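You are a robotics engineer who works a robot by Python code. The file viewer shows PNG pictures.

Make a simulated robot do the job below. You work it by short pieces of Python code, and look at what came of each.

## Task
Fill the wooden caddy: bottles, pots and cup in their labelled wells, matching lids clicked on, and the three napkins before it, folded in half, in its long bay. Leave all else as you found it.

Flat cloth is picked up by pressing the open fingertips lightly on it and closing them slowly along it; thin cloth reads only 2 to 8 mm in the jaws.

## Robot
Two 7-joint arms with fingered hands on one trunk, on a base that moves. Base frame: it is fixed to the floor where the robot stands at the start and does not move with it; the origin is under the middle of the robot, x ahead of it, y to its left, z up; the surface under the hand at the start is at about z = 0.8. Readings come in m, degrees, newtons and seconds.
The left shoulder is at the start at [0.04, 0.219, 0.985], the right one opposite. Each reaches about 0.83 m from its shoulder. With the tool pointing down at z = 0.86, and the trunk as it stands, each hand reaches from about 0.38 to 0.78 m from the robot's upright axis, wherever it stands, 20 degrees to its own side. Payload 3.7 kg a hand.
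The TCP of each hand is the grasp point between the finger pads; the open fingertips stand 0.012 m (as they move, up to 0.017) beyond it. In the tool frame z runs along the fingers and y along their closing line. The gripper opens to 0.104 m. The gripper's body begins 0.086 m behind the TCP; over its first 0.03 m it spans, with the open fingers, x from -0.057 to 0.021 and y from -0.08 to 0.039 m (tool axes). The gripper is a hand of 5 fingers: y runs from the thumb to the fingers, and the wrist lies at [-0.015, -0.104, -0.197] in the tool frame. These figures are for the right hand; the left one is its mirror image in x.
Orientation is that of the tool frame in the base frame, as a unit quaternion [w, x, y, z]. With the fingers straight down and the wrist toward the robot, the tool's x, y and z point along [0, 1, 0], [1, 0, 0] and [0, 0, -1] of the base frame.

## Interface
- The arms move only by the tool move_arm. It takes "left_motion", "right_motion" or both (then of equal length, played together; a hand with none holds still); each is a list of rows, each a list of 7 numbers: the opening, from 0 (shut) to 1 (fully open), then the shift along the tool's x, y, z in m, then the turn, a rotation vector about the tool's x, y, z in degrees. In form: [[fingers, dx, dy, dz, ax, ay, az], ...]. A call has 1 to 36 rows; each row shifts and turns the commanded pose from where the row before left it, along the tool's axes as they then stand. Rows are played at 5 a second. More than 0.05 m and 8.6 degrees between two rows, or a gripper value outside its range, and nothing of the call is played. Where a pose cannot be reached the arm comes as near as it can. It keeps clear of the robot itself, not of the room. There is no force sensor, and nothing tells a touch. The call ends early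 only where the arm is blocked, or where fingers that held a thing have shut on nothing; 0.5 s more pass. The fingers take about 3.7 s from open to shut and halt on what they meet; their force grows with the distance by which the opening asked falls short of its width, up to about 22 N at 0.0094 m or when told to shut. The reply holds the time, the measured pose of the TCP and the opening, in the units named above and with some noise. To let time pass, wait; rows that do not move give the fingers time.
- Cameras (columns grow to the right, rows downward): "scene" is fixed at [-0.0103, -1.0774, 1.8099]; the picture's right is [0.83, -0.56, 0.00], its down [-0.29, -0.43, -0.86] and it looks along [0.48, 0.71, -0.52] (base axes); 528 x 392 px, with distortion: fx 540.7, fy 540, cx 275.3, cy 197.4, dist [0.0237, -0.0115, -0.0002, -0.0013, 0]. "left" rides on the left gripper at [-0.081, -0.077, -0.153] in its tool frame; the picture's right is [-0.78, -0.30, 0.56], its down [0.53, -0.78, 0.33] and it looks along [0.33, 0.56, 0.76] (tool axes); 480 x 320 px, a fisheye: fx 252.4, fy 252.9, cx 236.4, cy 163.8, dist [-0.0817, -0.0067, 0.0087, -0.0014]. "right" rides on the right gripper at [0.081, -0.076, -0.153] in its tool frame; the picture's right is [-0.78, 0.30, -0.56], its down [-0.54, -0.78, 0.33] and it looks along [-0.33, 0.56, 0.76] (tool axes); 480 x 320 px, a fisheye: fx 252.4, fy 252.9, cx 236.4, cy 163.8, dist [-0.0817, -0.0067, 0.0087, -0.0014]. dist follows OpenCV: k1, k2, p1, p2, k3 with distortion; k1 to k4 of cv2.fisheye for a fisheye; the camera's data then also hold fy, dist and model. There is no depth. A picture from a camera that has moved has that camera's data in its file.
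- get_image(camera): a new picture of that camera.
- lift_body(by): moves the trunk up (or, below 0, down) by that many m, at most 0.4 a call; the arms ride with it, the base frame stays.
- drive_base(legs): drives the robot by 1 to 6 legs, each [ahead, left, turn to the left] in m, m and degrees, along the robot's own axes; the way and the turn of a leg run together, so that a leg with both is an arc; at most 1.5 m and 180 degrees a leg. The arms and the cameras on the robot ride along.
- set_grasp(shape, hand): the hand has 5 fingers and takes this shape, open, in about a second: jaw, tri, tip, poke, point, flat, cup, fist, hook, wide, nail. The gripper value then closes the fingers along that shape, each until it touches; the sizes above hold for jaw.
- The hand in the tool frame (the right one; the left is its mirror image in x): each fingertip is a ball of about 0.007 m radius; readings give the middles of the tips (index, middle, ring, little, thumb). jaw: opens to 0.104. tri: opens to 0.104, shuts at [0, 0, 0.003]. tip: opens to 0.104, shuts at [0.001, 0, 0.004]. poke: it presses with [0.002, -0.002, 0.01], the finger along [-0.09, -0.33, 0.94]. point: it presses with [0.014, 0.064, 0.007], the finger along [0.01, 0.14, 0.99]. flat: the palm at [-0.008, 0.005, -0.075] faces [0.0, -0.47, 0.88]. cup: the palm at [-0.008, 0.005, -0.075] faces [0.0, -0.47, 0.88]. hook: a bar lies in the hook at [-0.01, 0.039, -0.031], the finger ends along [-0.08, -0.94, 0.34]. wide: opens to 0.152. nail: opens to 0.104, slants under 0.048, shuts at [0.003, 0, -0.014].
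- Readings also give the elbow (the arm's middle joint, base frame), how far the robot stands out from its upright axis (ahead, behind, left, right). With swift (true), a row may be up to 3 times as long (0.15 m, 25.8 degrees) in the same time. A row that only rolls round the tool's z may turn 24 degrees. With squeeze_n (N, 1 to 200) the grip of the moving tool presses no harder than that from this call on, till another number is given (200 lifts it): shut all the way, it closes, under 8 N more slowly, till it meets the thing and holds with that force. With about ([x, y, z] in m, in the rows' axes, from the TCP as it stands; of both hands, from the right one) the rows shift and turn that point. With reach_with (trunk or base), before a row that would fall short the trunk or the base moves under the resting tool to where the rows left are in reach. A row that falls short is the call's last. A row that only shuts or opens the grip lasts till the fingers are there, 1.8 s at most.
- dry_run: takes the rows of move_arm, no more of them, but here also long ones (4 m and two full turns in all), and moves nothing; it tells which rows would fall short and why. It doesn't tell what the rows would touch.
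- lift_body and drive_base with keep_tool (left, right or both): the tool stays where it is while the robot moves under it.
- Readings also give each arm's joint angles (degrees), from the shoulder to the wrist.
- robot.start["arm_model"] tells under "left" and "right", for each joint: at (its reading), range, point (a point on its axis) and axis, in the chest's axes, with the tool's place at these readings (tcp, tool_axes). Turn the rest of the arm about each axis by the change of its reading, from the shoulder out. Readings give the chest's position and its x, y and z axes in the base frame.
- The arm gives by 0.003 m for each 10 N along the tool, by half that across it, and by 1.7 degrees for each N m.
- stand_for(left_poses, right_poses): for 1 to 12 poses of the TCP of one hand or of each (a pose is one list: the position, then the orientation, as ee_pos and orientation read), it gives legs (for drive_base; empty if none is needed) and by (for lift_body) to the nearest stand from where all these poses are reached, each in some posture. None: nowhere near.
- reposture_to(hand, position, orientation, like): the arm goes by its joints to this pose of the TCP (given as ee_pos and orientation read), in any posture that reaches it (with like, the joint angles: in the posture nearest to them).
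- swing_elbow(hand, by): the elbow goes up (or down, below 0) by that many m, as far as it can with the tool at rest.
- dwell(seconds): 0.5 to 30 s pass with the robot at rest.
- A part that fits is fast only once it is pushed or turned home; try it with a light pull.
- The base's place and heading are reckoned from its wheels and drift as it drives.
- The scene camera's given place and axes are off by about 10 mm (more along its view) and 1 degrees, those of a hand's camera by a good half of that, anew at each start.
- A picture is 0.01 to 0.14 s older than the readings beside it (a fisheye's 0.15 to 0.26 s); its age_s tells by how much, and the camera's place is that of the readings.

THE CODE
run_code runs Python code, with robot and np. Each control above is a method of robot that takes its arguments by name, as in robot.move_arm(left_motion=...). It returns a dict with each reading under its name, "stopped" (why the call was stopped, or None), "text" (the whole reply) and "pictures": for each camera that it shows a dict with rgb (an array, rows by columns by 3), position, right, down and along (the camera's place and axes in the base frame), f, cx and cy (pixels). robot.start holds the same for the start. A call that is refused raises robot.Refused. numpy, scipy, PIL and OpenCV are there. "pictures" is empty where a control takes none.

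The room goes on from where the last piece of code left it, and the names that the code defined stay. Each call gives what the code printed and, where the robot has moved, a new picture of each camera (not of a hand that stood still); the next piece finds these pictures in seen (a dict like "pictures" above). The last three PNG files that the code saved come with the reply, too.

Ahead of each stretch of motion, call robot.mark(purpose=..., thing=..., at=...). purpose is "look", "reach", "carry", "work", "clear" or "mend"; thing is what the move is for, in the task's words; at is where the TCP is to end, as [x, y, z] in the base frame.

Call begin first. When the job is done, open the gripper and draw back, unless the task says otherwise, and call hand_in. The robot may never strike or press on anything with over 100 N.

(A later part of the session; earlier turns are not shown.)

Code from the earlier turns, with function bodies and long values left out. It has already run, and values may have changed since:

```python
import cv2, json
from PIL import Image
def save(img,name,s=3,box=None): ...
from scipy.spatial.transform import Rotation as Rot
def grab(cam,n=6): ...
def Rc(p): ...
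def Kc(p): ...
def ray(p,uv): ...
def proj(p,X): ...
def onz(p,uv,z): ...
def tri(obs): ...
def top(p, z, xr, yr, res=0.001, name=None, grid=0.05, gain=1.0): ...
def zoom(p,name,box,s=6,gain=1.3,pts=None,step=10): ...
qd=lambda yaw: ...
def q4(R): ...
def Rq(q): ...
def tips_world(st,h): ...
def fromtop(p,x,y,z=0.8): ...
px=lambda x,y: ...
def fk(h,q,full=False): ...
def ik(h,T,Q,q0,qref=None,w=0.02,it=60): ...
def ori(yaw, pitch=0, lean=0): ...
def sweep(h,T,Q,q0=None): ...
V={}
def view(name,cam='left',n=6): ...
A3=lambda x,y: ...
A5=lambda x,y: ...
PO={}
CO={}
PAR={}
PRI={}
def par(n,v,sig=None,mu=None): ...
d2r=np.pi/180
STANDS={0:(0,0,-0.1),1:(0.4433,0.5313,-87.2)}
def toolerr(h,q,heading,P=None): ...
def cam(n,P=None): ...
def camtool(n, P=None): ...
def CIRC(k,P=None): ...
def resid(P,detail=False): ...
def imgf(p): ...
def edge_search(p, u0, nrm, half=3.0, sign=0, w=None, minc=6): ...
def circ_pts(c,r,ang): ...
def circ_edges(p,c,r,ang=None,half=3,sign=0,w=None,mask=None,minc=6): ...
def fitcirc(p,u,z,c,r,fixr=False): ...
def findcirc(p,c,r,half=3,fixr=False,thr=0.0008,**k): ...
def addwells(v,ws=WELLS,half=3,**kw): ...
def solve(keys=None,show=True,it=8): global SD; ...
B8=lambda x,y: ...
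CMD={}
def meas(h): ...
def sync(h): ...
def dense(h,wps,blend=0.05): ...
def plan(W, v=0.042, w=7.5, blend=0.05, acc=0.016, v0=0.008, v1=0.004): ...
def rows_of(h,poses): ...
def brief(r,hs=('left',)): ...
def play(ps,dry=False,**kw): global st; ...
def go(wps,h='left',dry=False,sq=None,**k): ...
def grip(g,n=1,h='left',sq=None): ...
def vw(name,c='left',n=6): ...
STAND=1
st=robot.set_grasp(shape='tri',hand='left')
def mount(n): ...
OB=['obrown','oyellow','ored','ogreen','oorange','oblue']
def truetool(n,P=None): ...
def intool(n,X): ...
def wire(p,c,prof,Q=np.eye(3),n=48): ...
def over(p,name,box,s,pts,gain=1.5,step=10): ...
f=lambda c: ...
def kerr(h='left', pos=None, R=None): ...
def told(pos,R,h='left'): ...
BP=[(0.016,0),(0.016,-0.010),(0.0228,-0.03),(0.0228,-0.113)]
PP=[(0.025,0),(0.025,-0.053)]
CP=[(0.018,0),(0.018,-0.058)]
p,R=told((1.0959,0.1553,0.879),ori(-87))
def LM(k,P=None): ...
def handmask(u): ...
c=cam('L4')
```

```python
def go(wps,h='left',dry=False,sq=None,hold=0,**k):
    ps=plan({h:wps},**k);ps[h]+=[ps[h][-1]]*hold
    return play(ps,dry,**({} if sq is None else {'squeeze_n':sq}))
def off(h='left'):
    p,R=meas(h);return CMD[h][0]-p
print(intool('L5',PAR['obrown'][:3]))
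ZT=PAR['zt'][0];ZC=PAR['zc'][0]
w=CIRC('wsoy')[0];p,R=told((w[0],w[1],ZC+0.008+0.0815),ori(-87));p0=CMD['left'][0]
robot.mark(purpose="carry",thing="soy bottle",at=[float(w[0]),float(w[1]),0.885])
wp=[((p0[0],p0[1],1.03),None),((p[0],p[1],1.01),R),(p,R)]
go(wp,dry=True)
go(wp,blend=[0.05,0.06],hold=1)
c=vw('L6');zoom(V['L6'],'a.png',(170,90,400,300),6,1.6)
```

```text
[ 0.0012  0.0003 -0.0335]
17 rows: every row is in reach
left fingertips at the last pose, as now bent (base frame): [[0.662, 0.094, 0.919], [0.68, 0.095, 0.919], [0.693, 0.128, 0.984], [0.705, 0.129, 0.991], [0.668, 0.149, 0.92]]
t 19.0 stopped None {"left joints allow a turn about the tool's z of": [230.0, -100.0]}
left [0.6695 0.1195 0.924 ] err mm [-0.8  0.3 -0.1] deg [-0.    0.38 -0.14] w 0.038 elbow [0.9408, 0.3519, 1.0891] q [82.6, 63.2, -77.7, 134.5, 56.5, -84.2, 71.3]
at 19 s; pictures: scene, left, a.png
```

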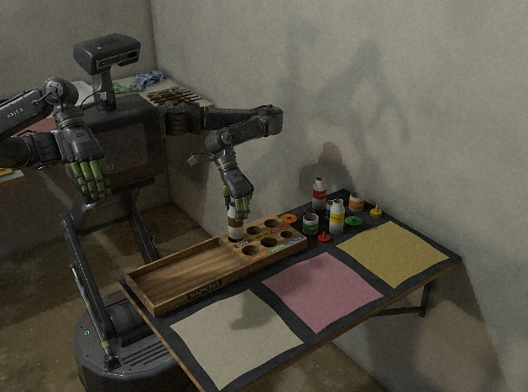

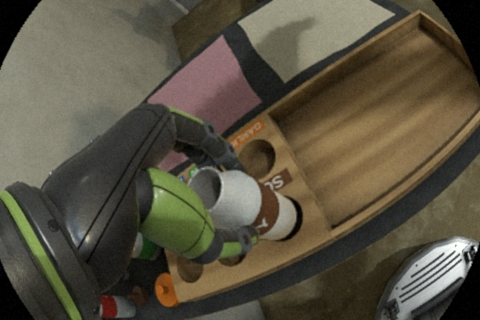

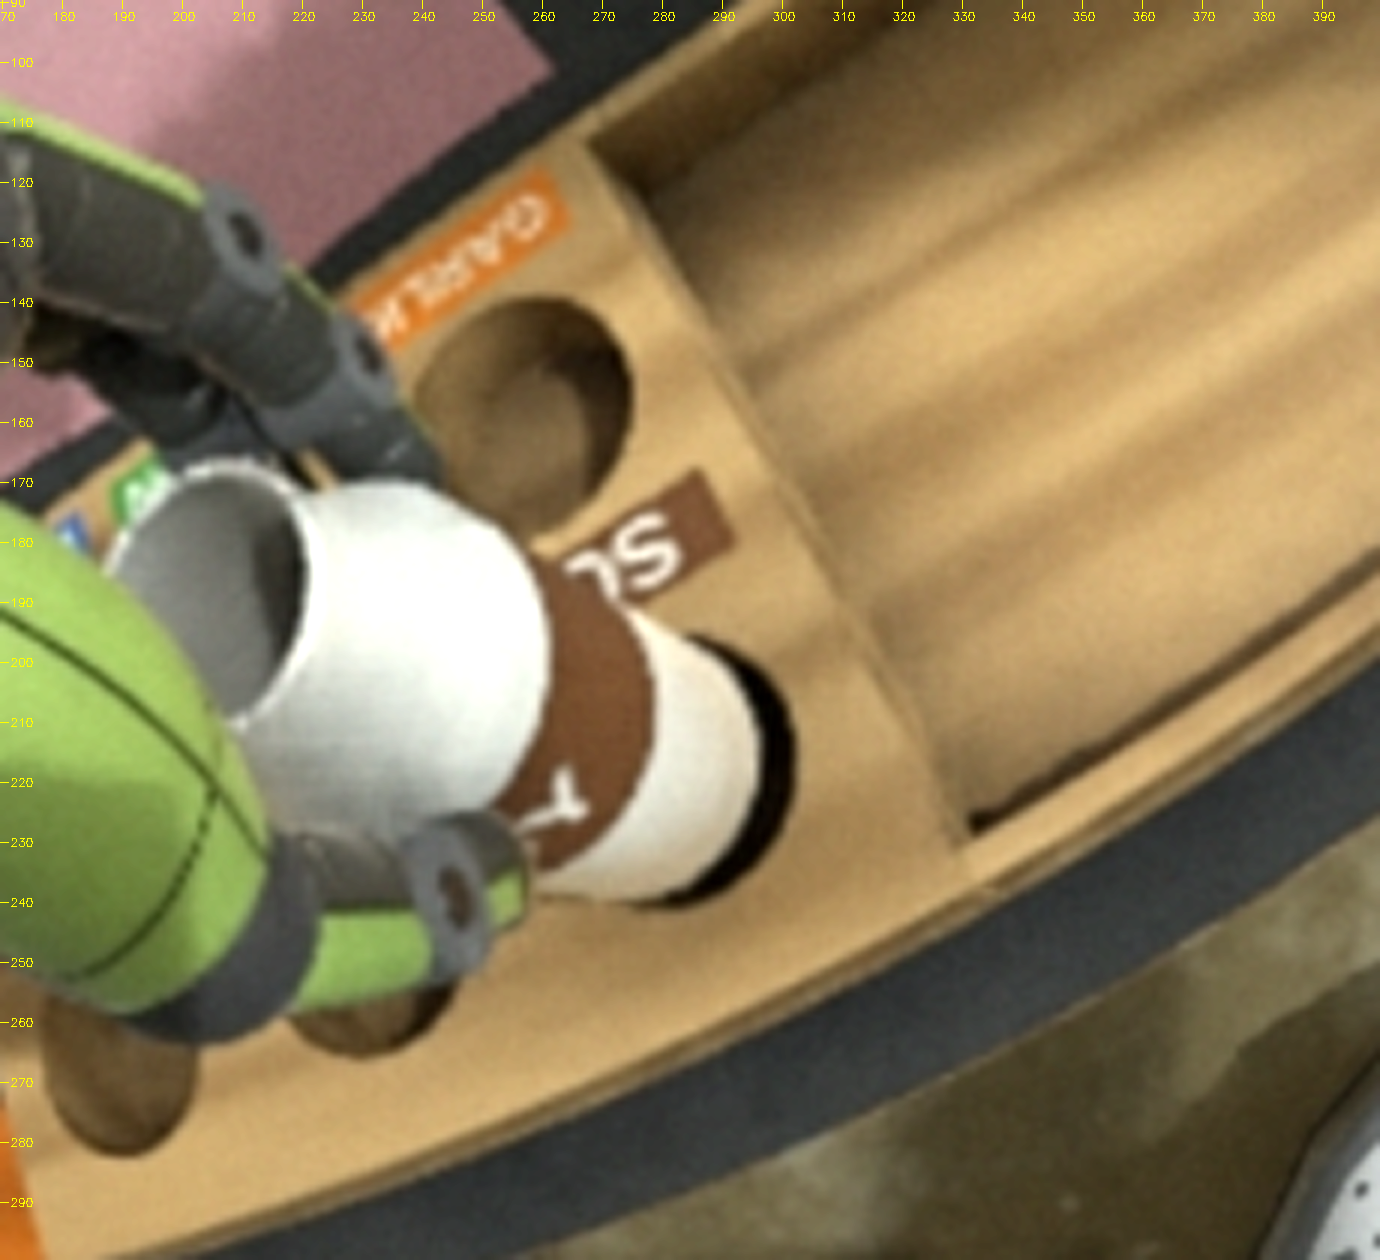

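```python
def polymask(polys,m=2):
    polys=[np.array(q,np.float32) for q in polys]
    return lambda u:np.array([any(cv2.pointPolygonTest(q,(float(a),float(b)),True)>-m for q in polys) for a,b in u],bool)
HP=[(0,150),(140,100),(170,100),(176,130),(172,165),(195,185),(212,215),(222,245),(215,275),(100,320),(0,320)]
def hull(u): return cv2.convexHull(np.array(u,np.float32)).reshape(-1,2)
def fingerpolys(n):
    c=camtool(n);t=V[n]['tips'];out=[HP]
    for i,b in ((0,(175,122)),(1,(172,140)),(4,(205,243))):
        u=proj(c,t[i])[0];r=11 if i<4 else 12;a=np.linspace(0,6.28,12);ring=np.c_[np.cos(a),np.sin(a)]
        mid=(u+b)/2+([6,-10] if i<4 else [6,3])
        out.append(hull(np.vstack([u+r*ring,np.array(b)+13*ring,mid+12*ring])))
    return out
# body of revolution: features = ('ring',r,z,kind) kind: 'near','all','far' ; ('side',r,z0,z1)
def body_samples(p,c,Q,feats):
    cl=(p['position']-c)@Q;a0=np.arctan2(cl[1],cl[0]);D=np.hypot(cl[0],cl[1]);out=[]
    for j,f in enumerate(feats):
        if f[0]=='ring':
            lim=np.arccos(min(1,f[1]/D));a={'near':a0+np.linspace(-1,1,17)*lim*0.9,'all':a0+np.linspace(0,2*np.pi,32,endpoint=False),'far':a0+np.pi+np.linspace(-1,1,17)*(np.pi-lim)*0.85}[f[3]]
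            out.append((j,a,None))
        else:
            for sg in (-1,1): out.append((j,sg,np.linspace(0,1,7)))
    return out
def body_proj(p,c,Q,feats,smp):
    cl=(p['position']-c)@Q;a0=np.arctan2(cl[1],cl[0]);D=np.hypot(cl[0],cl[1]);X=[];Tn=[];id_=[]
    for j,a,t in smp:
        f=feats[j]
        if t is None: x=np.c_[f[1]*np.cos(a),f[1]*np.sin(a),0*a+f[2]];tn=np.c_[-np.sin(a),np.cos(a),0*a]
        else:
            aa=a0+a*np.arccos(min(1,f[1]/D));x=np.c_[0*t+f[1]*np.cos(aa),0*t+f[1]*np.sin(aa),f[2]+(f[3]-f[2])*t];tn=np.c_[0*t,0*t,0*t+1]
        X.append(x);Tn.append(tn);id_+=[j]*len(x)
    X=np.vstack(X);Tn=np.vstack(Tn);u=proj(p,c+X@Q.T);tg=proj(p,c+(X+1e-4*Tn)@Q.T)-u;tg/=np.linalg.norm(tg,axis=1,keepdims=True)
    return u,np.c_[-tg[:,1],tg[:,0]],np.array(id_)
def fitbody(p,c,featf,sh,sig,shsig=None,mask=None,halves=(3,2,1.5),tilt=(0,0),minc=10,show=True):
    # x = dx,dy,dz,rx,ry + shape
    c=np.array(c,float);sh=np.array(sh,float);x0=np.r_[0,0,0,tilt,sh];x=x0.copy();S=np.r_[sig,np.full(len(sh),1e-6) if shsig is None else shsig]
    un=lambda x:(c+x[:3],cv2.Rodrigues(np.r_[x[3:5],0.])[0],featf(x[5:]))
    for h in halves:
        smp=body_samples(p,*un(x));u0,n,id_=body_proj(p,*un(x),smp);u,ok,b=edge_search(p,u0,n,h,minc=minc)
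        if mask is not None: ok&=~mask(u0)
        def f(y):
            uu,nn,_=body_proj(p,*un(x0+y*S),smp);return np.r_[(np.sum((uu-u)*nn,1)/0.3)[ok],y]
        y=(x-x0)/S
        for it in range(8):
            r0=f(y);J=np.array([(f(y+1e-3*e)-r0)/1e-3 for e in np.eye(len(y))]).T;w=1/(1+(r0/(h*0.8))**2);w[-len(y):]=1
            H=J.T@(J*w[:,None]);y=y-np.linalg.solve(H,J.T@(r0*w))
        x=x0+y*S
    e=f(y)[:-len(y)]*0.3;cc,Q,ft=un(x);sd=np.sqrt(np.diag(np.linalg.inv(H)))*S
    if show: print('pos',cc,'tilt deg',np.round(x[3:5]/d2r,2),'shape',x[5:],'sd mm/deg',np.round(sd[:3]*1e3,2),np.round(sd[3:5]/d2r,2),'res',[(int((id_[ok]==j).sum()),round(float(np.median(np.abs(e[id_[ok]==j]))),2)) for j in np.unique(id_[ok])])
    return dict(c=cc,Q=Q,sh=x[5:],u=u[ok],um=body_proj(p,cc,Q,ft,smp)[0][ok],tilt=x[3:5])
bott=lambda s:[('ring',s[0],0,'all'),('ring',s[1],s[2],'near'),('ring',s[1],s[3],'near'),('ring',s[1],s[4],'near'),('side',s[1],-0.034,-0.108)]
BS=[0.014,0.0228,-0.036,-0.068,-0.113]
for n,k in [('L3','oyellow'),('L5','oyellow'),('L3','obrown'),('L5','ored'),('L3','ored')]:
    o=fitbody(cam(n),PAR[k][:3],bott,BS,[.001,.001,.0001,.003,.003],[.001,.001,.005,.005,.003],mask=polymask(fingerpolys(n)))
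```

```text
pos [0.9922 0.0215 0.9134] tilt deg [ 0.03 -0.05] shape [ 0.0138  0.0236 -0.0359 -0.0688 -0.1117] sd mm/deg [0.09 0.16 0.1 ] [0.17 0.08] res [(31, 0.09), (14, 0.08), (15, 0.17), (14, 0.17), (14, 0.1)]
pos [0.9923 0.0198 0.9134] tilt deg [0.01 0.17] shape [ 0.0154  0.0235 -0.0375 -0.0709 -0.1142] sd mm/deg [0.13 0.28 0.1 ] [0.17 0.1 ] res [(18, 0.15), (17, 0.06), (16, 0.06), (13, 0.16), (14, 0.17)]
pos [1.0983 0.1546 0.9136] tilt deg [-0.05  0.12] shape [ 0.0153  0.0234 -0.0391 -0.072  -0.1161] sd mm/deg [0.1 0.1 0.1] [0.12 0.14] res [(29, 0.21), (17, 0.2), (17, 0.05), (12, 0.14), (12, 0.13)]
pos [1.0344 0.1711 0.9138] tilt deg [-0.09  0.05] shape [ 0.0144  0.0234 -0.0359 -0.0682 -0.1117] sd mm/deg [0.08 0.1  0.1 ] [0.14 0.07] res [(18, 0.14), (17, 0.17), (16, 0.09), (17, 0.17), (13, 0.21)]
pos [1.0349 0.1701 0.9138] tilt deg [0.08 0.09] shape [ 0.0153  0.0239 -0.0399 -0.0708 -0.1149] sd mm/deg [0.08 0.08 0.1 ] [0.13 0.09] res [(31, 0.21), (17, 0.07), (14, 0.1), (17, 0.09), (13, 0.17)]
at 19 s; pictures: none, as the robot has not moved
```

```python
def fitbody(p,c,featf,sh,sig,shsig=None,mask=None,halves=(3,2,1.5),tilt=(0,0),minc=10,show=True):
    # x = dx,dy,dz,rx,ry + shape ; a ring's 5th item: +1 brighter outward, -1 darker outward
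    c=np.array(c,float);sh=np.array(sh,float);x0=np.r_[0,0,0,tilt,sh];x=x0.copy();S=np.r_[sig,np.full(len(sh),1e-6) if shsig is None else shsig]
    un=lambda x:(c+x[:3],cv2.Rodrigues(np.r_[x[3:5],0.])[0],featf(x[5:]))
    for h in halves:
        smp=body_samples(p,*un(x));u0,n,id_=body_proj(p,*un(x),smp);u,ok,b=edge_search(p,u0,n,h,minc=minc)
        for j,ft in enumerate(un(x)[2]):
            if len(ft)>4:
                m=id_==j;cc,Q,_=un(x);o_=np.sign(np.sum(n[m]*(u0[m]-proj(p,cc+Q@[0,0,ft[2]])),1))[:,None]
                u[m],ok[m],_=edge_search(p,u0[m],n[m]*o_,h,sign=ft[4],w=ft[5] if len(ft)>5 else None,minc=minc*0.6)
        if mask is not None: ok&=~mask(u0)
        def f(y):
            uu,nn,_=body_proj(p,*un(x0+y*S),smp);return np.r_[(np.sum((uu-u)*nn,1)/0.3)[ok],y]
        y=(x-x0)/S
        for it in range(8):
            r0=f(y);J=np.array([(f(y+1e-3*e)-r0)/1e-3 for e in np.eye(len(y))]).T;w=1/(1+(r0/(h*0.8))**2);w[-len(y):]=1
            H=J.T@(J*w[:,None]);y=y-np.linalg.solve(H,J.T@(r0*w))
        x=x0+y*S
    e=f(y)[:-len(y)]*0.3;cc,Q,ft=un(x);sd=np.sqrt(np.diag(np.linalg.inv(H)))*S
    if show: print('pos',cc,'tilt deg',np.round(x[3:5]/d2r,2),'shape',x[5:],'sd mm/deg',np.round(sd[:3]*1e3,2),np.round(sd[3:5]/d2r,2),'res',[(int((id_[ok]==j).sum()),round(float(np.median(np.abs(e[id_[ok]==j]))),2)) for j in np.unique(id_[ok])])
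    return dict(c=cc,Q=Q,sh=x[5:],u=u[ok],um=body_proj(p,cc,Q,ft,smp)[0][ok],tilt=x[3:5])
bott=lambda s:[('ring',s[0],0,'all',1),('ring',s[1],s[2],'near',-1,[0,0,1.]),('ring',s[1],s[3],'near',1,[0,0,1.]),('ring',s[1]-0.0002,s[4],'near',-1),('side',s[1],-0.034,-0.108)]
BS=[0.014,0.0234,-0.0359,-0.0685,-0.1118]
for n,k in [('L3','oyellow'),('L5','oyellow'),('L3','obrown'),('L5','ored'),('L3','ored'),('L5','obrown')]:
    o=fitbody(cam(n),PAR[k][:3],bott,BS,[.001,.001,.0001,.003,.003],[.001,.001,.005,.005,.003],mask=polymask(fingerpolys(n)))
held=intool('L5',o['c']);print(held)
T,Q=truetool('L6');c0=T+Q@held
BP=[(0.016,0),(0.016,-0.010),(0.0233,-0.03),(0.0233,-0.112)]
mk=polymask(fingerpolys('L6')+[hull(wire(cam('L6'),c0,BP))],1.5)
addwells('L6',['wsoy','wvin','wchi','wgar'],half=3,mask=mk)
solve(show=['left','zt','zc','vL6'])
addwells('L6',['wsoy','wvin','wchi','wgar'],half=1.5,mask=mk)
solve(show=['left','zt','zc','vL6','wsoy'])
T,Q=truetool('L6');c0=T+Q@held;print('expected',c0)
o=fitbody(cam('L6'),c0,bott,BS,[.002,.002,.0005,.02,.02],mask=polymask(fingerpolys('L6')))
print('bottom',o['c']+o['Q']@[0,0,-0.115],'well',CIRC('wsoy'))
over(cam('L6'),'a.png',(170,130,320,290),8,np.vstack([o['um'],CO['L6','wsoy'],CO['L6','wgar'],CO['L6','wchi']]));
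```

```text
pos [0.9922 0.0215 0.9134] tilt deg [ 0.04 -0.06] shape [ 0.0138  0.0234 -0.036  -0.0687 -0.1123] sd mm/deg [0.09 0.16 0.1 ] [0.17 0.08] res [(32, 0.09), (17, 0.1), (15, 0.19), (14, 0.15), (14, 0.08)]
pos [0.9923 0.0219 0.9134] tilt deg [0.05 0.05] shape [ 0.0137  0.0231 -0.0362 -0.0692 -0.1124] sd mm/deg [0.09 0.23 0.1 ] [0.16 0.09] res [(28, 0.12), (16, 0.12), (16, 0.05), (10, 0.18), (13, 0.18)]
pos [1.0968 0.1554 0.9135] tilt deg [ 0.07 -0.05] shape [ 0.014   0.0231 -0.0359 -0.0684 -0.1128] sd mm/deg [0.09 0.09 0.1 ] [0.12 0.13] res [(32, 0.11), (17, 0.09), (15, 0.07), (12, 0.11), (13, 0.17)]
pos [1.0343 0.1712 0.9138] tilt deg [-0.01  0.09] shape [ 0.0143  0.0233 -0.0358 -0.0676 -0.112 ] sd mm/deg [0.05 0.07 0.1 ] [0.13 0.07] res [(32, 0.1), (17, 0.19), (15, 0.11), (17, 0.1), (13, 0.23)]
pos [1.0343 0.1712 0.9138] tilt deg [ 0.04 -0.01] shape [ 0.0142  0.0234 -0.0354 -0.0659 -0.1121] sd mm/deg [0.07 0.07 0.1 ] [0.13 0.09] res [(32, 0.11), (17, 0.07), (14, 0.09), (17, 0.08), (13, 0.18)]
pos [1.0961 0.1565 0.9135] tilt deg [-0.17  0.08] shape [ 0.0141  0.0225 -0.0364 -0.069  -0.1107] sd mm/deg [0.21 0.16 0.1 ] [0.15 0.15] res [(5, 0.1), (11, 0.14), (15, 0.1), (12, 0.14), (7, 0.31)]
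[ 0.0006 -0.0009 -0.0335]
L6 wsoy [0.6675 0.121  0.8355] 0.0244 13 0.07
L6 wvin [0.7364 0.1253 0.8355] 0.025 9 0.1
L6 wchi none
L6 wgar [0.6731 0.0417 0.8355] 0.0266 18 0.09
cost 71.13092379975394 1775
left [ 0.0013  0.0055  0.001  -0.0139  0.0045 -0.008 ] +- [0.0016 0.0015 0.0027 0.0028 0.0027 0.0039]
zt [0.7977] +- [0.0028]
zc [0.8355] +- [0.0027]
vL6 [ 0.0002 -0.0003  0.0003 -0.0001 -0.0002 -0.    ] +- [0.0005 0.0006 0.0006 0.0015 0.0015 0.0014]
L6 wsoy [0.6685 0.12   0.8355] 0.0245 13 0.07
L6 wvin [0.7376 0.1243 0.8355] 0.025 9 0.1
L6 wchi none
L6 wgar [0.6741 0.0406 0.8355] 0.0267 18 0.09
cost 71.13037529424112 1775
left [ 0.0013  0.0055  0.001  -0.0139  0.0045 -0.008 ] +- [0.0016 0.0015 0.0027 0.0028 0.0027 0.0039]
zt [0.7977] +- [0.0028]
zc [0.8355] +- [0.0027]
vL6 [ 0.0002 -0.0003  0.0003 -0.0001 -0.0002 -0.    ] +- [0.0005 0.0006 0.0006 0.0015 0.0015 0.0014]
wsoy [0.6683 0.1201 0.0244] +- [0.0016 0.0019 0.0001]
expected [0.6684 0.1205 0.9592]
pos [0.6691 0.121  0.9588] tilt deg [-0.64 -0.58] shape [ 0.014   0.0234 -0.0359 -0.0685 -0.1118] sd mm/deg [0.21 0.27 0.41] [0.12 0.1 ] res [(6, 0.18), (11, 0.17), (14, 0.15), (17, 0.14), (9, 0.46)]
bottom [0.6703 0.1197 0.8438] well (array([0.6683, 0.1201, 0.8355]), np.float64(0.024367748904713354))
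Traceback (most recent call last):
  File "code24", line 38, in <module>
    over(cam('L6'),'a.png',(170,130,320,290),8,np.vstack([o['um'],CO['L6','wsoy'],CO['L6','wgar'],CO['L6','wchi']]));
                                                                                                  ~~^^^^^^^^^^^^^
KeyError: ('L6', 'wchi')
at 19 s; pictures: none, as the robot has not moved
```

```python
over(cam('L6'),'a.png',(170,130,320,290),8,np.vstack([o['um'],CO['L6','wsoy'],CO['L6','wgar']]));
cs=vw('S6','scene',12)
o2=fitbody(cs,o['c'],lambda s:[('side',s[1],-0.05,-0.108),('ring',s[1],s[3],'near',-1,[0,0,-1.])],BS,[.002,.002,.002,.002,.002],tilt=o['tilt'],halves=(1.5,1.2))
over(cs,'b.png',(205,185,285,260),14,np.vstack([wire(cs,o['c'],BP,o['Q']),wire(cs,CIRC('wsoy')[0],[(0.0244,0)])]));
print(Rot.from_matrix(truetool('L6')[1]@truetool('L5')[1].T).as_rotvec(degrees=True))
```

```text
pos [0.6693 0.1211 0.9588] tilt deg [-0.63 -0.57] shape [ 0.014   0.0234 -0.0359 -0.0685 -0.1118] sd mm/deg [0.83 1.45 1.15] [0.11 0.11] res [(12, 0.16), (17, 0.09)]
[0.2086 0.2787 0.0465]
at 19 s; pictures: a.png, b.png
```

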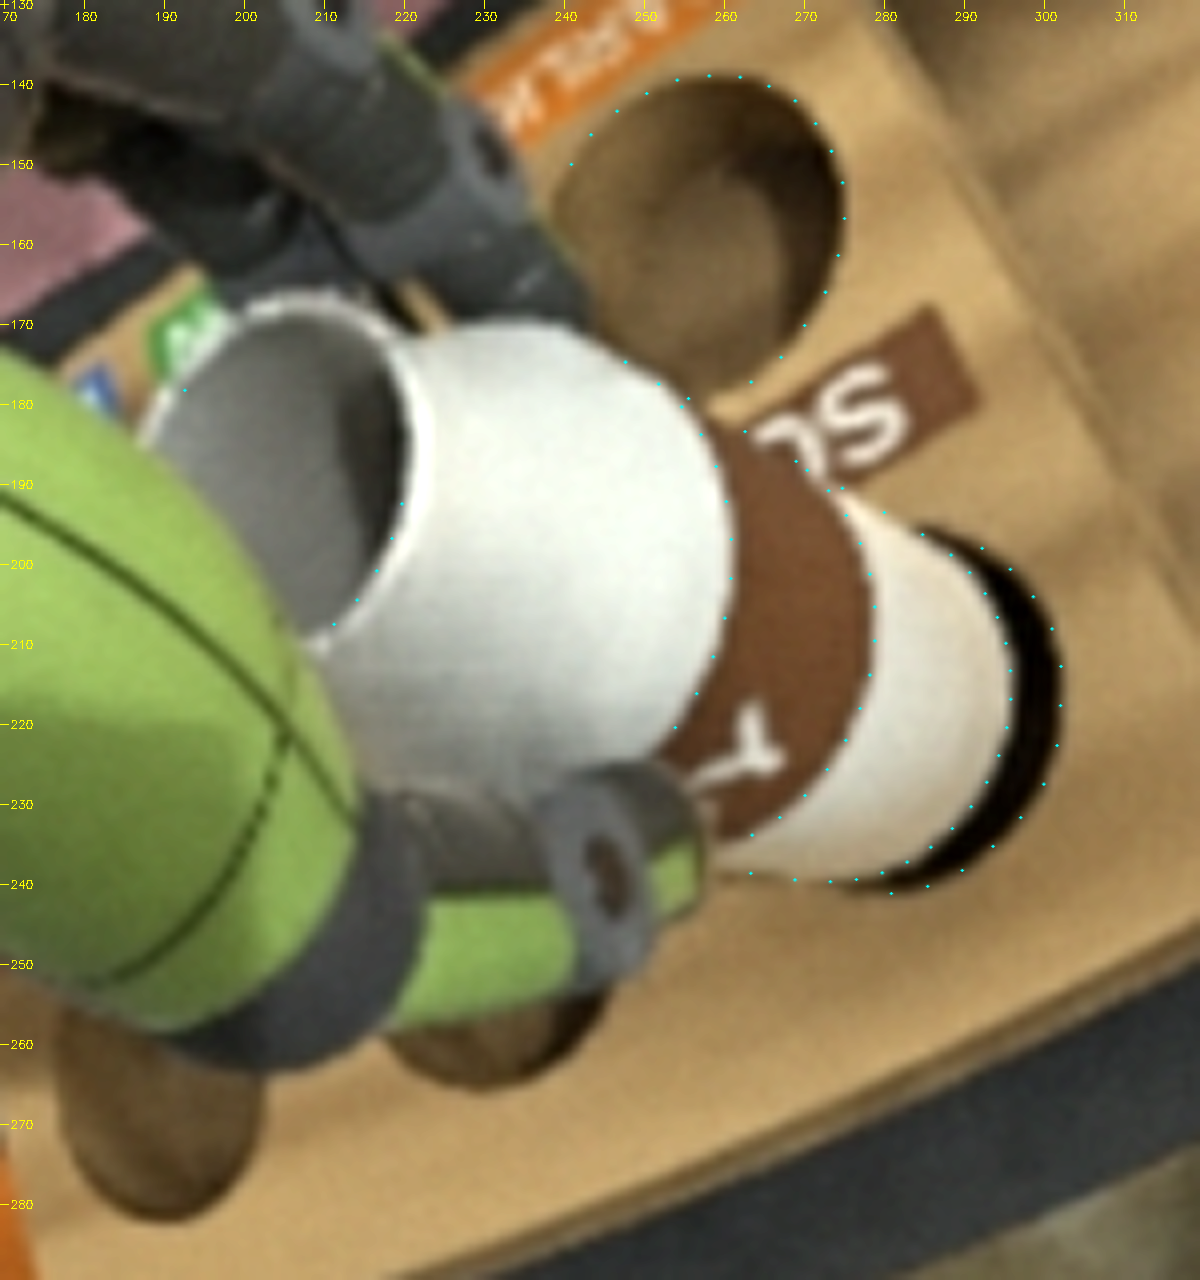

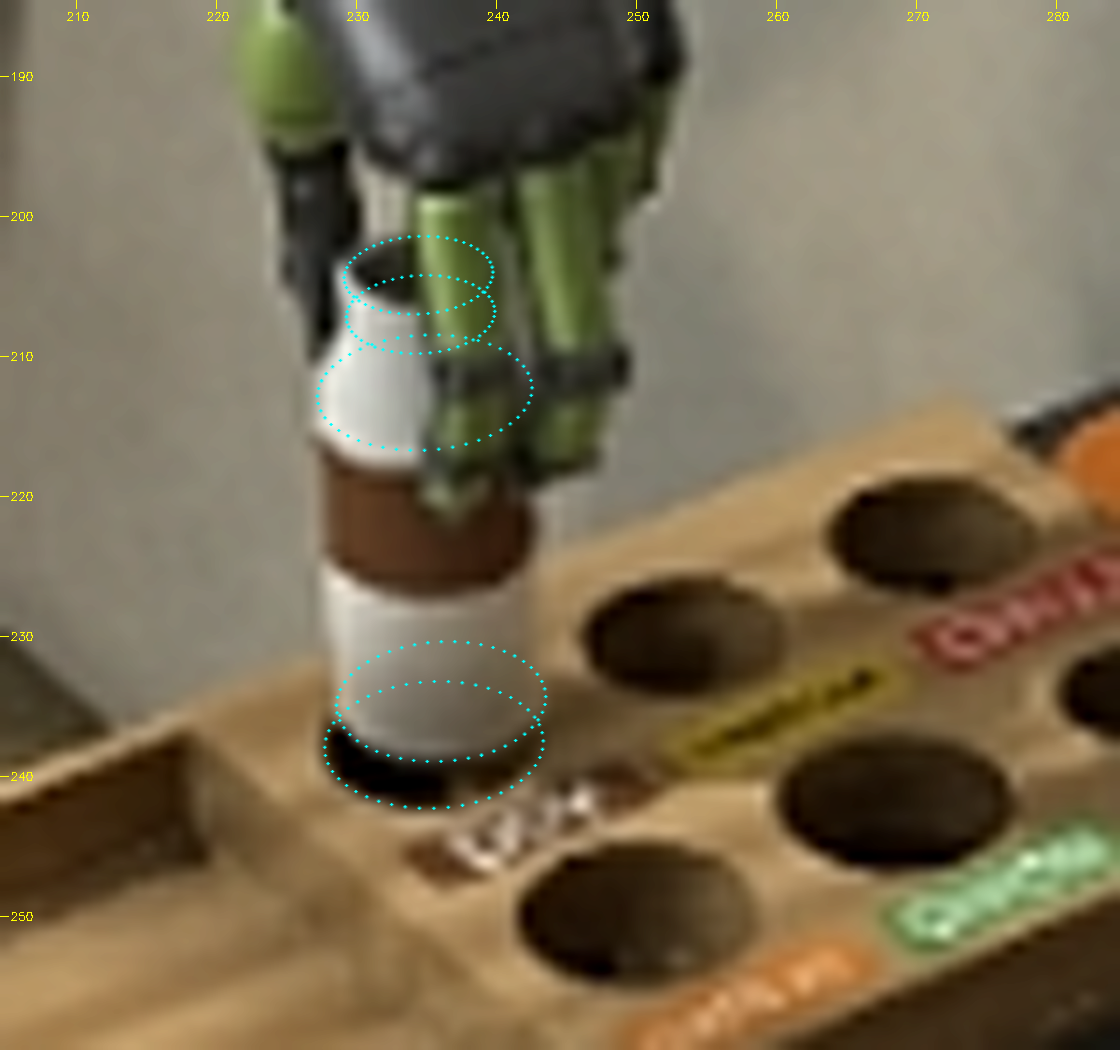

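```python
def align(vname,o,zb,target,h='left'):
    # command pose that puts the body's axis point zb (from its top) at target, upright
    T,Q=truetool(vname);dR=o['Q'].T;b=o['c']+o['Q']@[0,0,zb]
    Tn=np.array(target)+dR@(T-b)
    return CMD[h][0]+(Tn-T),dR@CMD[h][1]
HB=0.1158
w=CIRC('wsoy')[0]
p,R=align('L6',o,-HB,w+[0,0,0.003]);print(p-CMD['left'][0])
go([(p,R),(p-[0,0,0.012],R),(p-[0,0,0.034],R)],v=[0.004,0.005,0.009],blend=0.002,hold=1)
c=vw('L7');print(st['left_fingertips'])
mk=polymask(fingerpolys('L7')+[hull(wire(cam('L7'),truetool('L7')[0]+truetool('L7')[1]@held,BP[:3]+[(0.0233,-0.082)]))],1.5)
addwells('L7',['wsoy','wvin','wchi','wgar'],half=2,mask=mk);solve(['vL7'])
bott2=lambda s:[bott(s)[i] for i in (0,1,2)]
T,Q=truetool('L7');o=fitbody(cam('L7'),T+Q@held,bott2,BS,[.002,.002,.002,.02,.02],mask=polymask(fingerpolys('L7')));print(intool('L7',o['c']))
zoom(V['L7'],'a.png',(170,130,320,290),6,1.5)
```

```text
[-0.0012 -0.0005 -0.0045]
t 20.8 stopped None {"left joints allow a turn about the tool's z of": [230.0, -100.0]}
left [0.6683 0.1195 0.8865] err mm [-0.8  0.8  0.9] deg [-0.08  0.04 -0.14] w 0.037 elbow [0.9411, 0.354, 1.073] q [77.3, 63.1, -80.3, 134.0, 50.2, -80.7, 72.7]
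[[-0.0089, 0.0236, 0.0036], [0.0088, 0.0249, 0.0042], [0.0247, -0.005, -0.065], [0.0366, -0.0048, -0.0695], [0.0002, -0.03, 0.0026]]
L7 wsoy none
L7 wvin none
L7 wchi none
L7 wgar [0.6719 0.0422 0.8355] 0.0265 15 0.07
cost 75.53014777004701 1796
vL7 [ 0.0015 -0.0007  0.0009 -0.0004 -0.0003  0.0005] +- [0.0003 0.0005 0.0006 0.0015 0.0015 0.0015]
pos [0.6703 0.1202 0.9219] tilt deg [-0.06  1.4 ] shape [ 0.014   0.0234 -0.0359 -0.0685 -0.1118] sd mm/deg [0.36 0.48 0.73] [0.29 0.23] res [(6, 0.08), (11, 0.1), (15, 0.12)]
[ 0.0023 -0.0015 -0.0331]
at 21 s; pictures: scene, left, a.png
```

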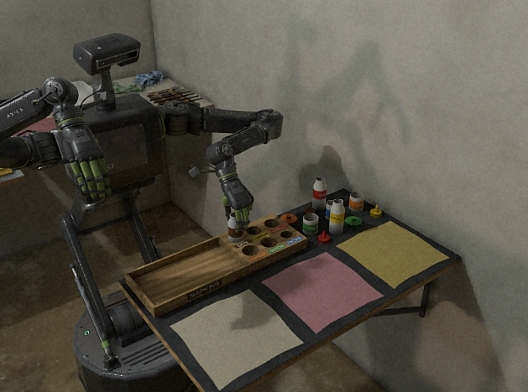

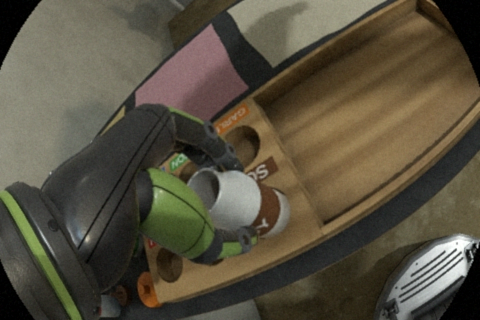

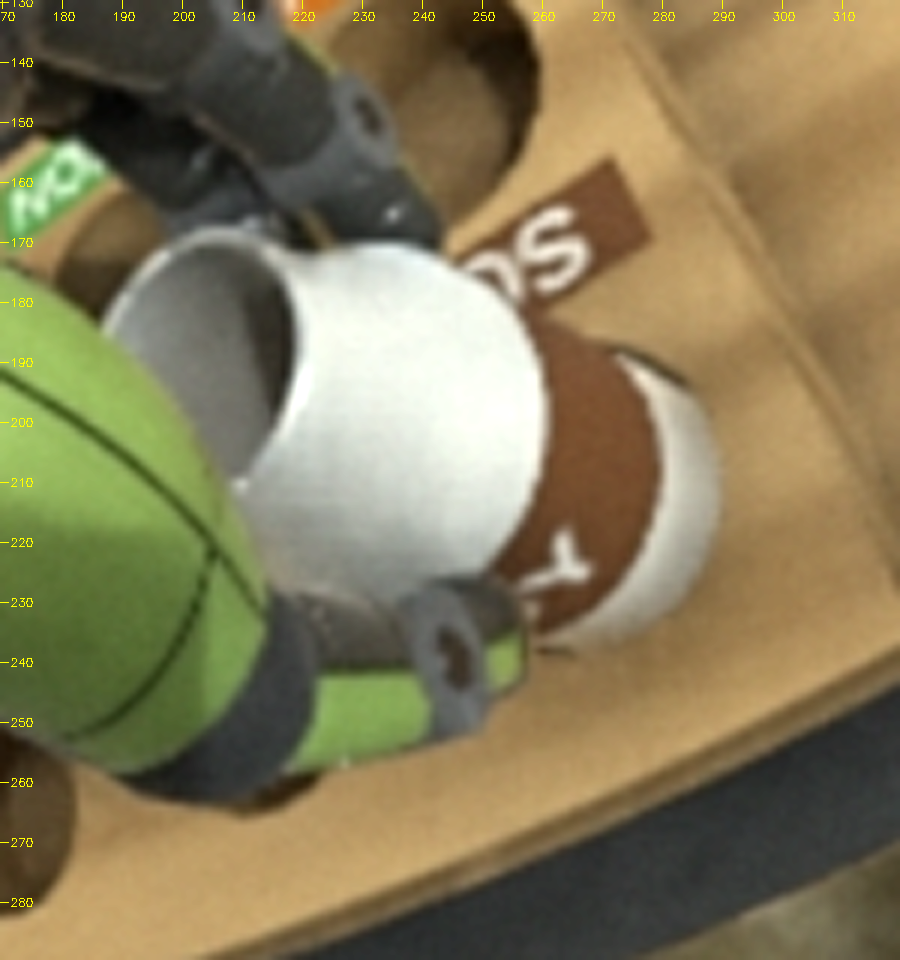

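```python
robot.mark(purpose="clear",thing="soy bottle",at=[0.668,0.12,0.96])
grip(0.62)
robot.mark(purpose="reach",thing="vinegar bottle",at=[0.992,0.022,0.879])
sync('left');p0=CMD['left'][0]
y=PAR['oyellow'];p,R=told((y[0],y[1],0.879),ori(-87))
wp=[((p0[0],p0[1],0.975),None,0.68),((p[0],p[1],0.975),R,None),(p,R,None)]
go(wp,blend=[0.04,0.04],v=[0.03,0.042,0.025],hold=1)
c=vw('L8')
T,Q=truetool('L8');o=fitbody(c,y[:3],bott,BS,[.003,.003,.001,.003,.003],mask=polymask(fingerpolys('L8')),halves=(4,2,1.5));print(intool('L8',o['c']))
over(c,'a.png',(150,80,400,300),5,o['um']);
```

```text
t 22.1 stopped None {"left joints allow a turn about the tool's z of": [230.0, -100.0]}
left [0.669  0.1196 0.885 ] err mm [-0.1  0.9 -0.6] deg [ 0.15  0.05 -0.14] w 0.0663 elbow [0.9411, 0.354, 1.073] q [77.2, 63.1, -80.4, 133.9, 50.1, -80.7, 72.7]
t 26.4 stopped None {"left joints allow a turn about the tool's z of": [60.0, -140.0]}
left [0.9947 0.0237 0.8755] err mm [-0.5 -0.1 -0.7] deg [ 0.23  0.21 -0.16] w 0.072 elbow [0.9669, 0.4189, 1.0851] q [74.3, 75.8, -75.3, 75.9, 86.2, -52.1, -0.1]
pos [0.9919 0.0214 0.9128] tilt deg [0.   0.13] shape [ 0.014   0.0234 -0.0359 -0.0685 -0.1118] sd mm/deg [0.19 0.18 0.33] [0.09 0.09] res [(11, 0.21), (17, 0.05), (15, 0.15), (17, 0.15), (14, 0.19)]
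[-0.0003 -0.0001 -0.0345]
at 26 s; pictures: scene, left, a.png
```

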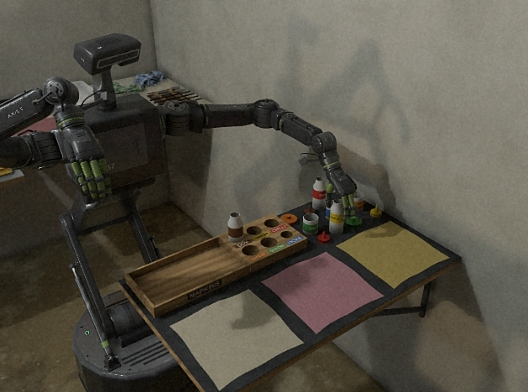

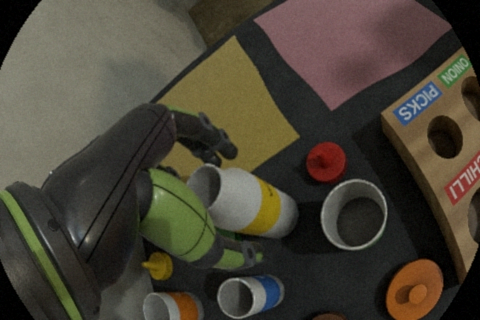

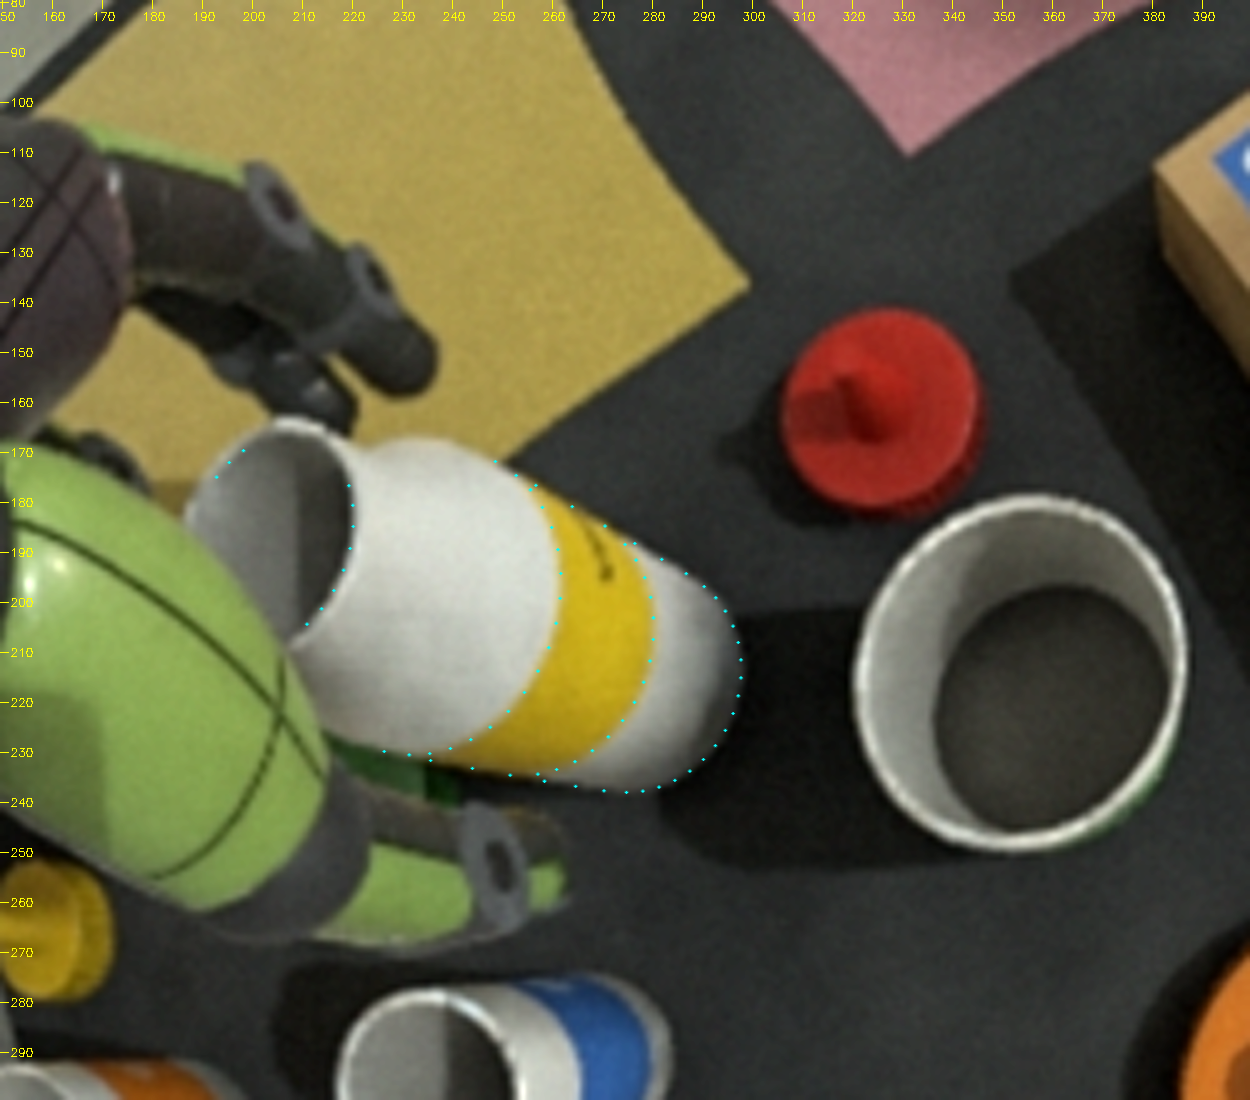

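```python
Z5=lambda x,y:(150+(x+.5)/5-.5,80+(y+.5)/5-.5)
for k,xy in dict(yNW=(752,286),pNE=(908,158),cSE=(1152,164)).items(): PO['L8',k]=np.array(Z5(*xy))
addwells('L8',['ogreen','oblue','wpic'],half=2,mask=polymask(fingerpolys('L8')))
solve(show=['left','zt','zc','vL8'])
T,Q=truetool('L8');o=fitbody(cam('L8'),PAR['oyellow'][:3],bott,BS,[.003,.003,.0003,.003,.003],mask=polymask(fingerpolys('L8')));held=intool('L8',o['c']);print(held)
grip(0,sq=10);print(st['left_fingertips'])
held[:2]=[0.0005,-0.001]
ZT=PAR['zt'][0];ZC=PAR['zc'][0]
w=CIRC('wvin')[0];Rt=ori(-87);p,R=told(w+[0,0,0.008+HB]-Rt@held,Rt);p0=CMD['left'][0]
robot.mark(purpose="carry",thing="vinegar bottle",at=[float(w[0]),float(w[1]),0.886])
p=p+off()
wp=[((p0[0],p0[1],0.975),None),((p[0],p[1],0.975),R),(p,R)]
go(wp,blend=[0.035,0.04],hold=1)
def hover(n,wells,target,featf=bott,sh=BS,prof=BP,H=HB,sigz=.0005,box=(170,110,330,290)):
    c=vw(n);T,Q=truetool(n);c0=T+Q@held
    for half in (3,1.5):
        mk=polymask(fingerpolys(n)+[hull(wire(cam(n),c0,prof))]+[hull(wire(cam(n),a,b)) for a,b in PLACED.values()],1.5)
        addwells(n,wells,half=half,mask=mk);solve(['v'+n],show=False);T,Q=truetool(n);c0=T+Q@held
    print('view err',PAR['v'+n],'expected',c0)
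    o=fitbody(cam(n),c0,featf,sh,[.002,.002,sigz,.02,.02],mask=polymask(fingerpolys(n)))
    print('bottom',o['c']+o['Q']@[0,0,-H],'well',CIRC(target))
    over(cam(n),'a.png',box,7,np.vstack([o['um']]+[CO[n,k] for k in wells if (n,k) in CO]));return o
PLACED={'soy':(np.r_[PAR['wsoy'][:2],0.9215],BP[:3]+[(0.0233,-0.086)])}
o=hover('L9',['wvin','woni','wgar','wchi'],'wvin')
```

```text
L8 ogreen [0.9177 0.0655 0.8543] 0.0231 30 0.08
L8 oblue [1.0258 0.0927 0.8585] 0.016 30 0.06
L8 wpic [0.8125 0.05   0.8355] 0.0196 30 0.06
cost 85.5634377604554 1898
left [ 0.0013  0.0057  0.0013 -0.0136  0.0048 -0.0062] +- [0.0015 0.0015 0.0027 0.0025 0.0024 0.0038]
zt [0.7974] +- [0.0027]
zc [0.8353] +- [0.0026]
vL8 [ 0.0003 -0.0002 -0.0001 -0.0002 -0.0002 -0.0011] +- [0.0004 0.0005 0.0005 0.0014 0.0014 0.0012]
pos [0.9932 0.0215 0.9133] tilt deg [-0.05  0.06] shape [ 0.014   0.0234 -0.0359 -0.0685 -0.1118] sd mm/deg [0.14 0.14 0.22] [0.08 0.08] res [(11, 0.16), (17, 0.03), (15, 0.16), (17, 0.14), (14, 0.22)]
[-0.0003 -0.0002 -0.0345]
t 28.5 stopped None {"left joints allow a turn about the tool's z of": [60.0, -140.0]}
left [0.9945 0.0236 0.8755] err mm [-0.7 -0.2 -0.7] deg [ 0.23  0.21 -0.16] w 0.036 elbow [0.967, 0.419, 1.084] q [74.3, 75.8, -75.3, 75.9, 86.2, -52.1, -0.1]
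[[-0.0093, 0.0231, 0.0029], [0.0093, 0.0236, 0.0037], [0.0249, -0.0069, -0.0602], [0.0355, -0.0079, -0.0652], [-0.0002, -0.0305, 0.0029]]
t 31.8 stopped None {"left joints allow a turn about the tool's z of": [220.0, -110.0]}
left [0.7396 0.1244 0.9236] err mm [-0.4 -0.1  0.3] deg [ 0.14  0.19 -0.05] w 0.036 elbow [0.968, 0.421, 1.095] q [81.1, 76.6, -76.2, 132.5, 60.8, -75.0, 58.7]
L9 wvin [0.7385 0.125  0.8353] 0.0248 14 0.14
L9 woni [0.7442 0.0458 0.8353] 0.0268 16 0.13
L9 wgar [0.674  0.0405 0.8353] 0.0263 21 0.11
L9 wchi [0.8077 0.1303 0.8353] 0.0244 10 0.09
cost 88.33539016514035 1965
L9 wvin [0.7387 0.1246 0.8353] 0.0249 14 0.14
L9 woni [0.7444 0.0454 0.8353] 0.0268 16 0.13
L9 wgar [0.6742 0.0401 0.8353] 0.0263 21 0.11
L9 wchi [0.8078 0.1296 0.8353] 0.0246 10 0.09
cost 88.32752240244342 1965
view err [ 0.0002 -0.0003  0.0001 -0.0001 -0.0001  0.0001] expected [0.7389 0.1247 0.9603]
pos [0.7398 0.1265 0.9599] tilt deg [-0.42  0.64] shape [ 0.014   0.0234 -0.0359 -0.0685 -0.1118] sd mm/deg [0.21 0.27 0.41] [0.13 0.1 ] res [(5, 0.12), (11, 0.09), (14, 0.14), (17, 0.14), (9, 0.25)]
bottom [0.7385 0.1256 0.8441] well (array([0.7383, 0.1249, 0.8353]), np.float64(0.02444574204412572))
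at 32 s; pictures: scene, left, a.png
```

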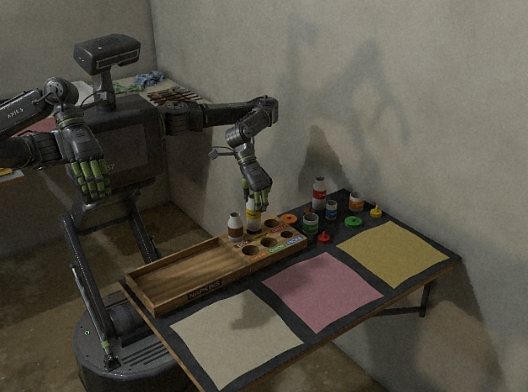

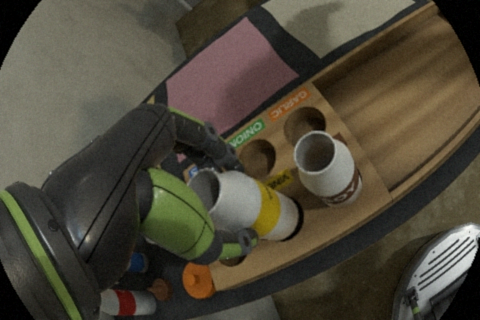

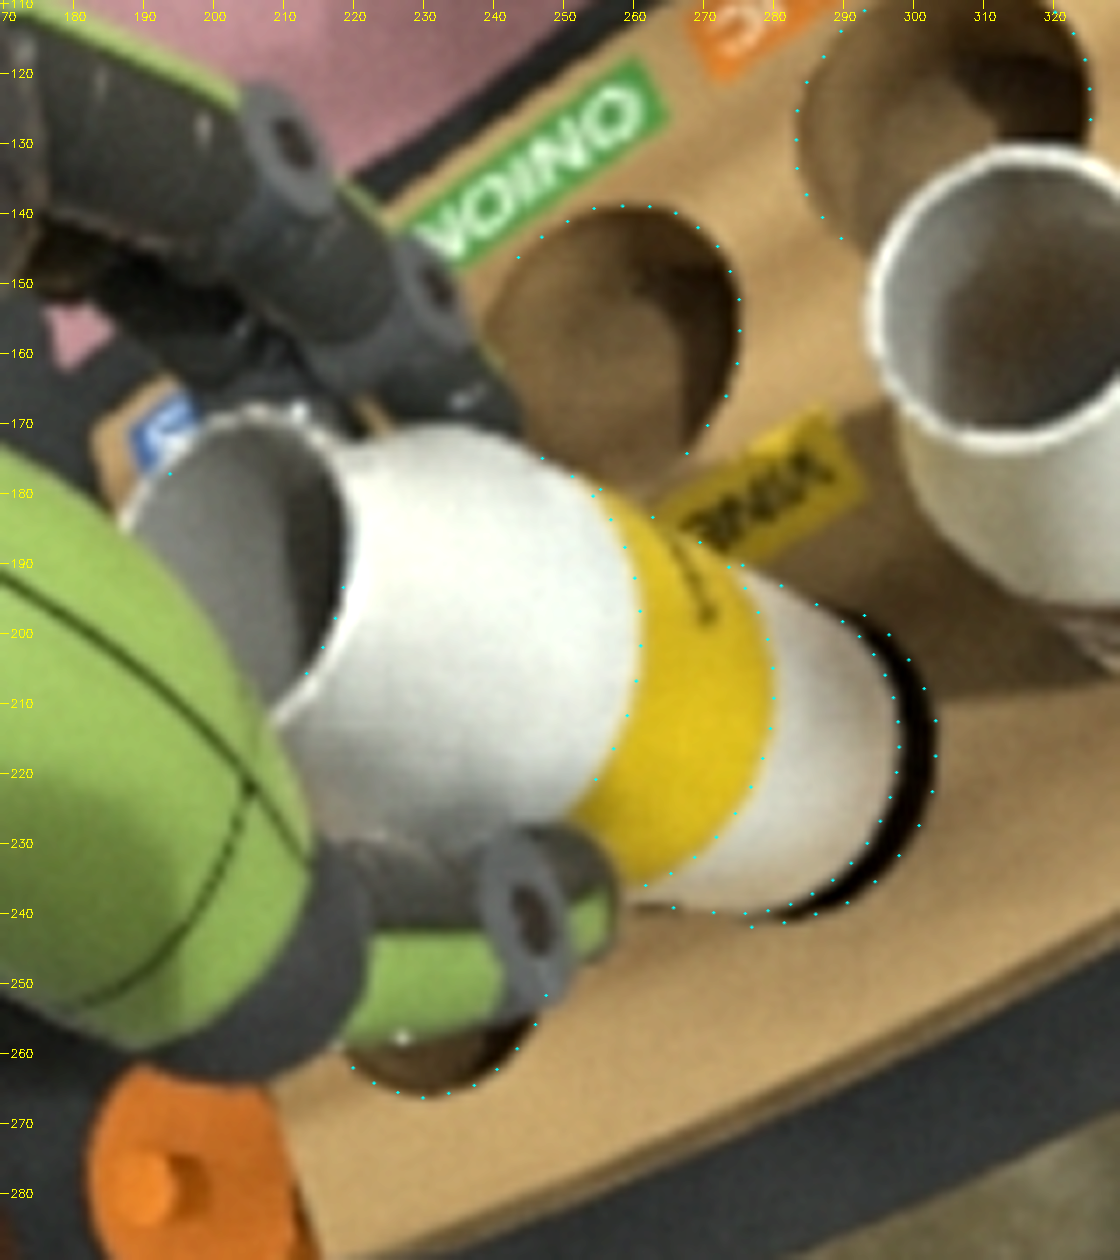

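```python
def lower(n,o,target,H,depth=0.0295):
    w=CIRC(target)[0];p,R=align(n,o,-H,w+[0,0,0.003]);print('corr',p-CMD['left'][0])
    go([(p,R),(p-[0,0,0.012],R),(p-[0,0,0.003+depth],R)],v=[0.004,0.005,0.009],blend=0.002)
lower('L9',o,'wvin',HB)
c=vw('L10');print(st['left_fingertips'])
T,Q=truetool('L10');o=fitbody(cam('L10'),T+Q@held,bott2,BS,[.002,.002,.002,.02,.02],mask=polymask(fingerpolys('L10')));print(intool('L10',o['c']))
```

```text
corr [-0.0011 -0.0013 -0.0058]
t 33.5 stopped None {"left joints allow a turn about the tool's z of": [220.0, -110.0]}
left [0.7389 0.1228 0.8848] err mm [-0.  -0.5 -0.2] deg [-0.15  0.15 -0.05] w 0.0367 elbow [0.967, 0.4201, 1.0849] q [75.8, 76.0, -79.1, 132.2, 53.4, -71.3, 61.2]
[[-0.0093, 0.0231, 0.0029], [0.0093, 0.0227, 0.0025], [0.0246, -0.0046, -0.0657], [0.0369, -0.0059, -0.0698], [-0.0011, -0.0312, 0.0025]]
pos [0.7376 0.1252 0.9214] tilt deg [-0.6  -1.16] shape [ 0.014   0.0234 -0.0359 -0.0685 -0.1118] sd mm/deg [0.38 0.46 0.73] [0.28 0.25] res [(5, 0.12), (11, 0.09), (13, 0.13)]
[ 0.0006 -0.0032 -0.0345]
at 34 s; pictures: scene, left
```

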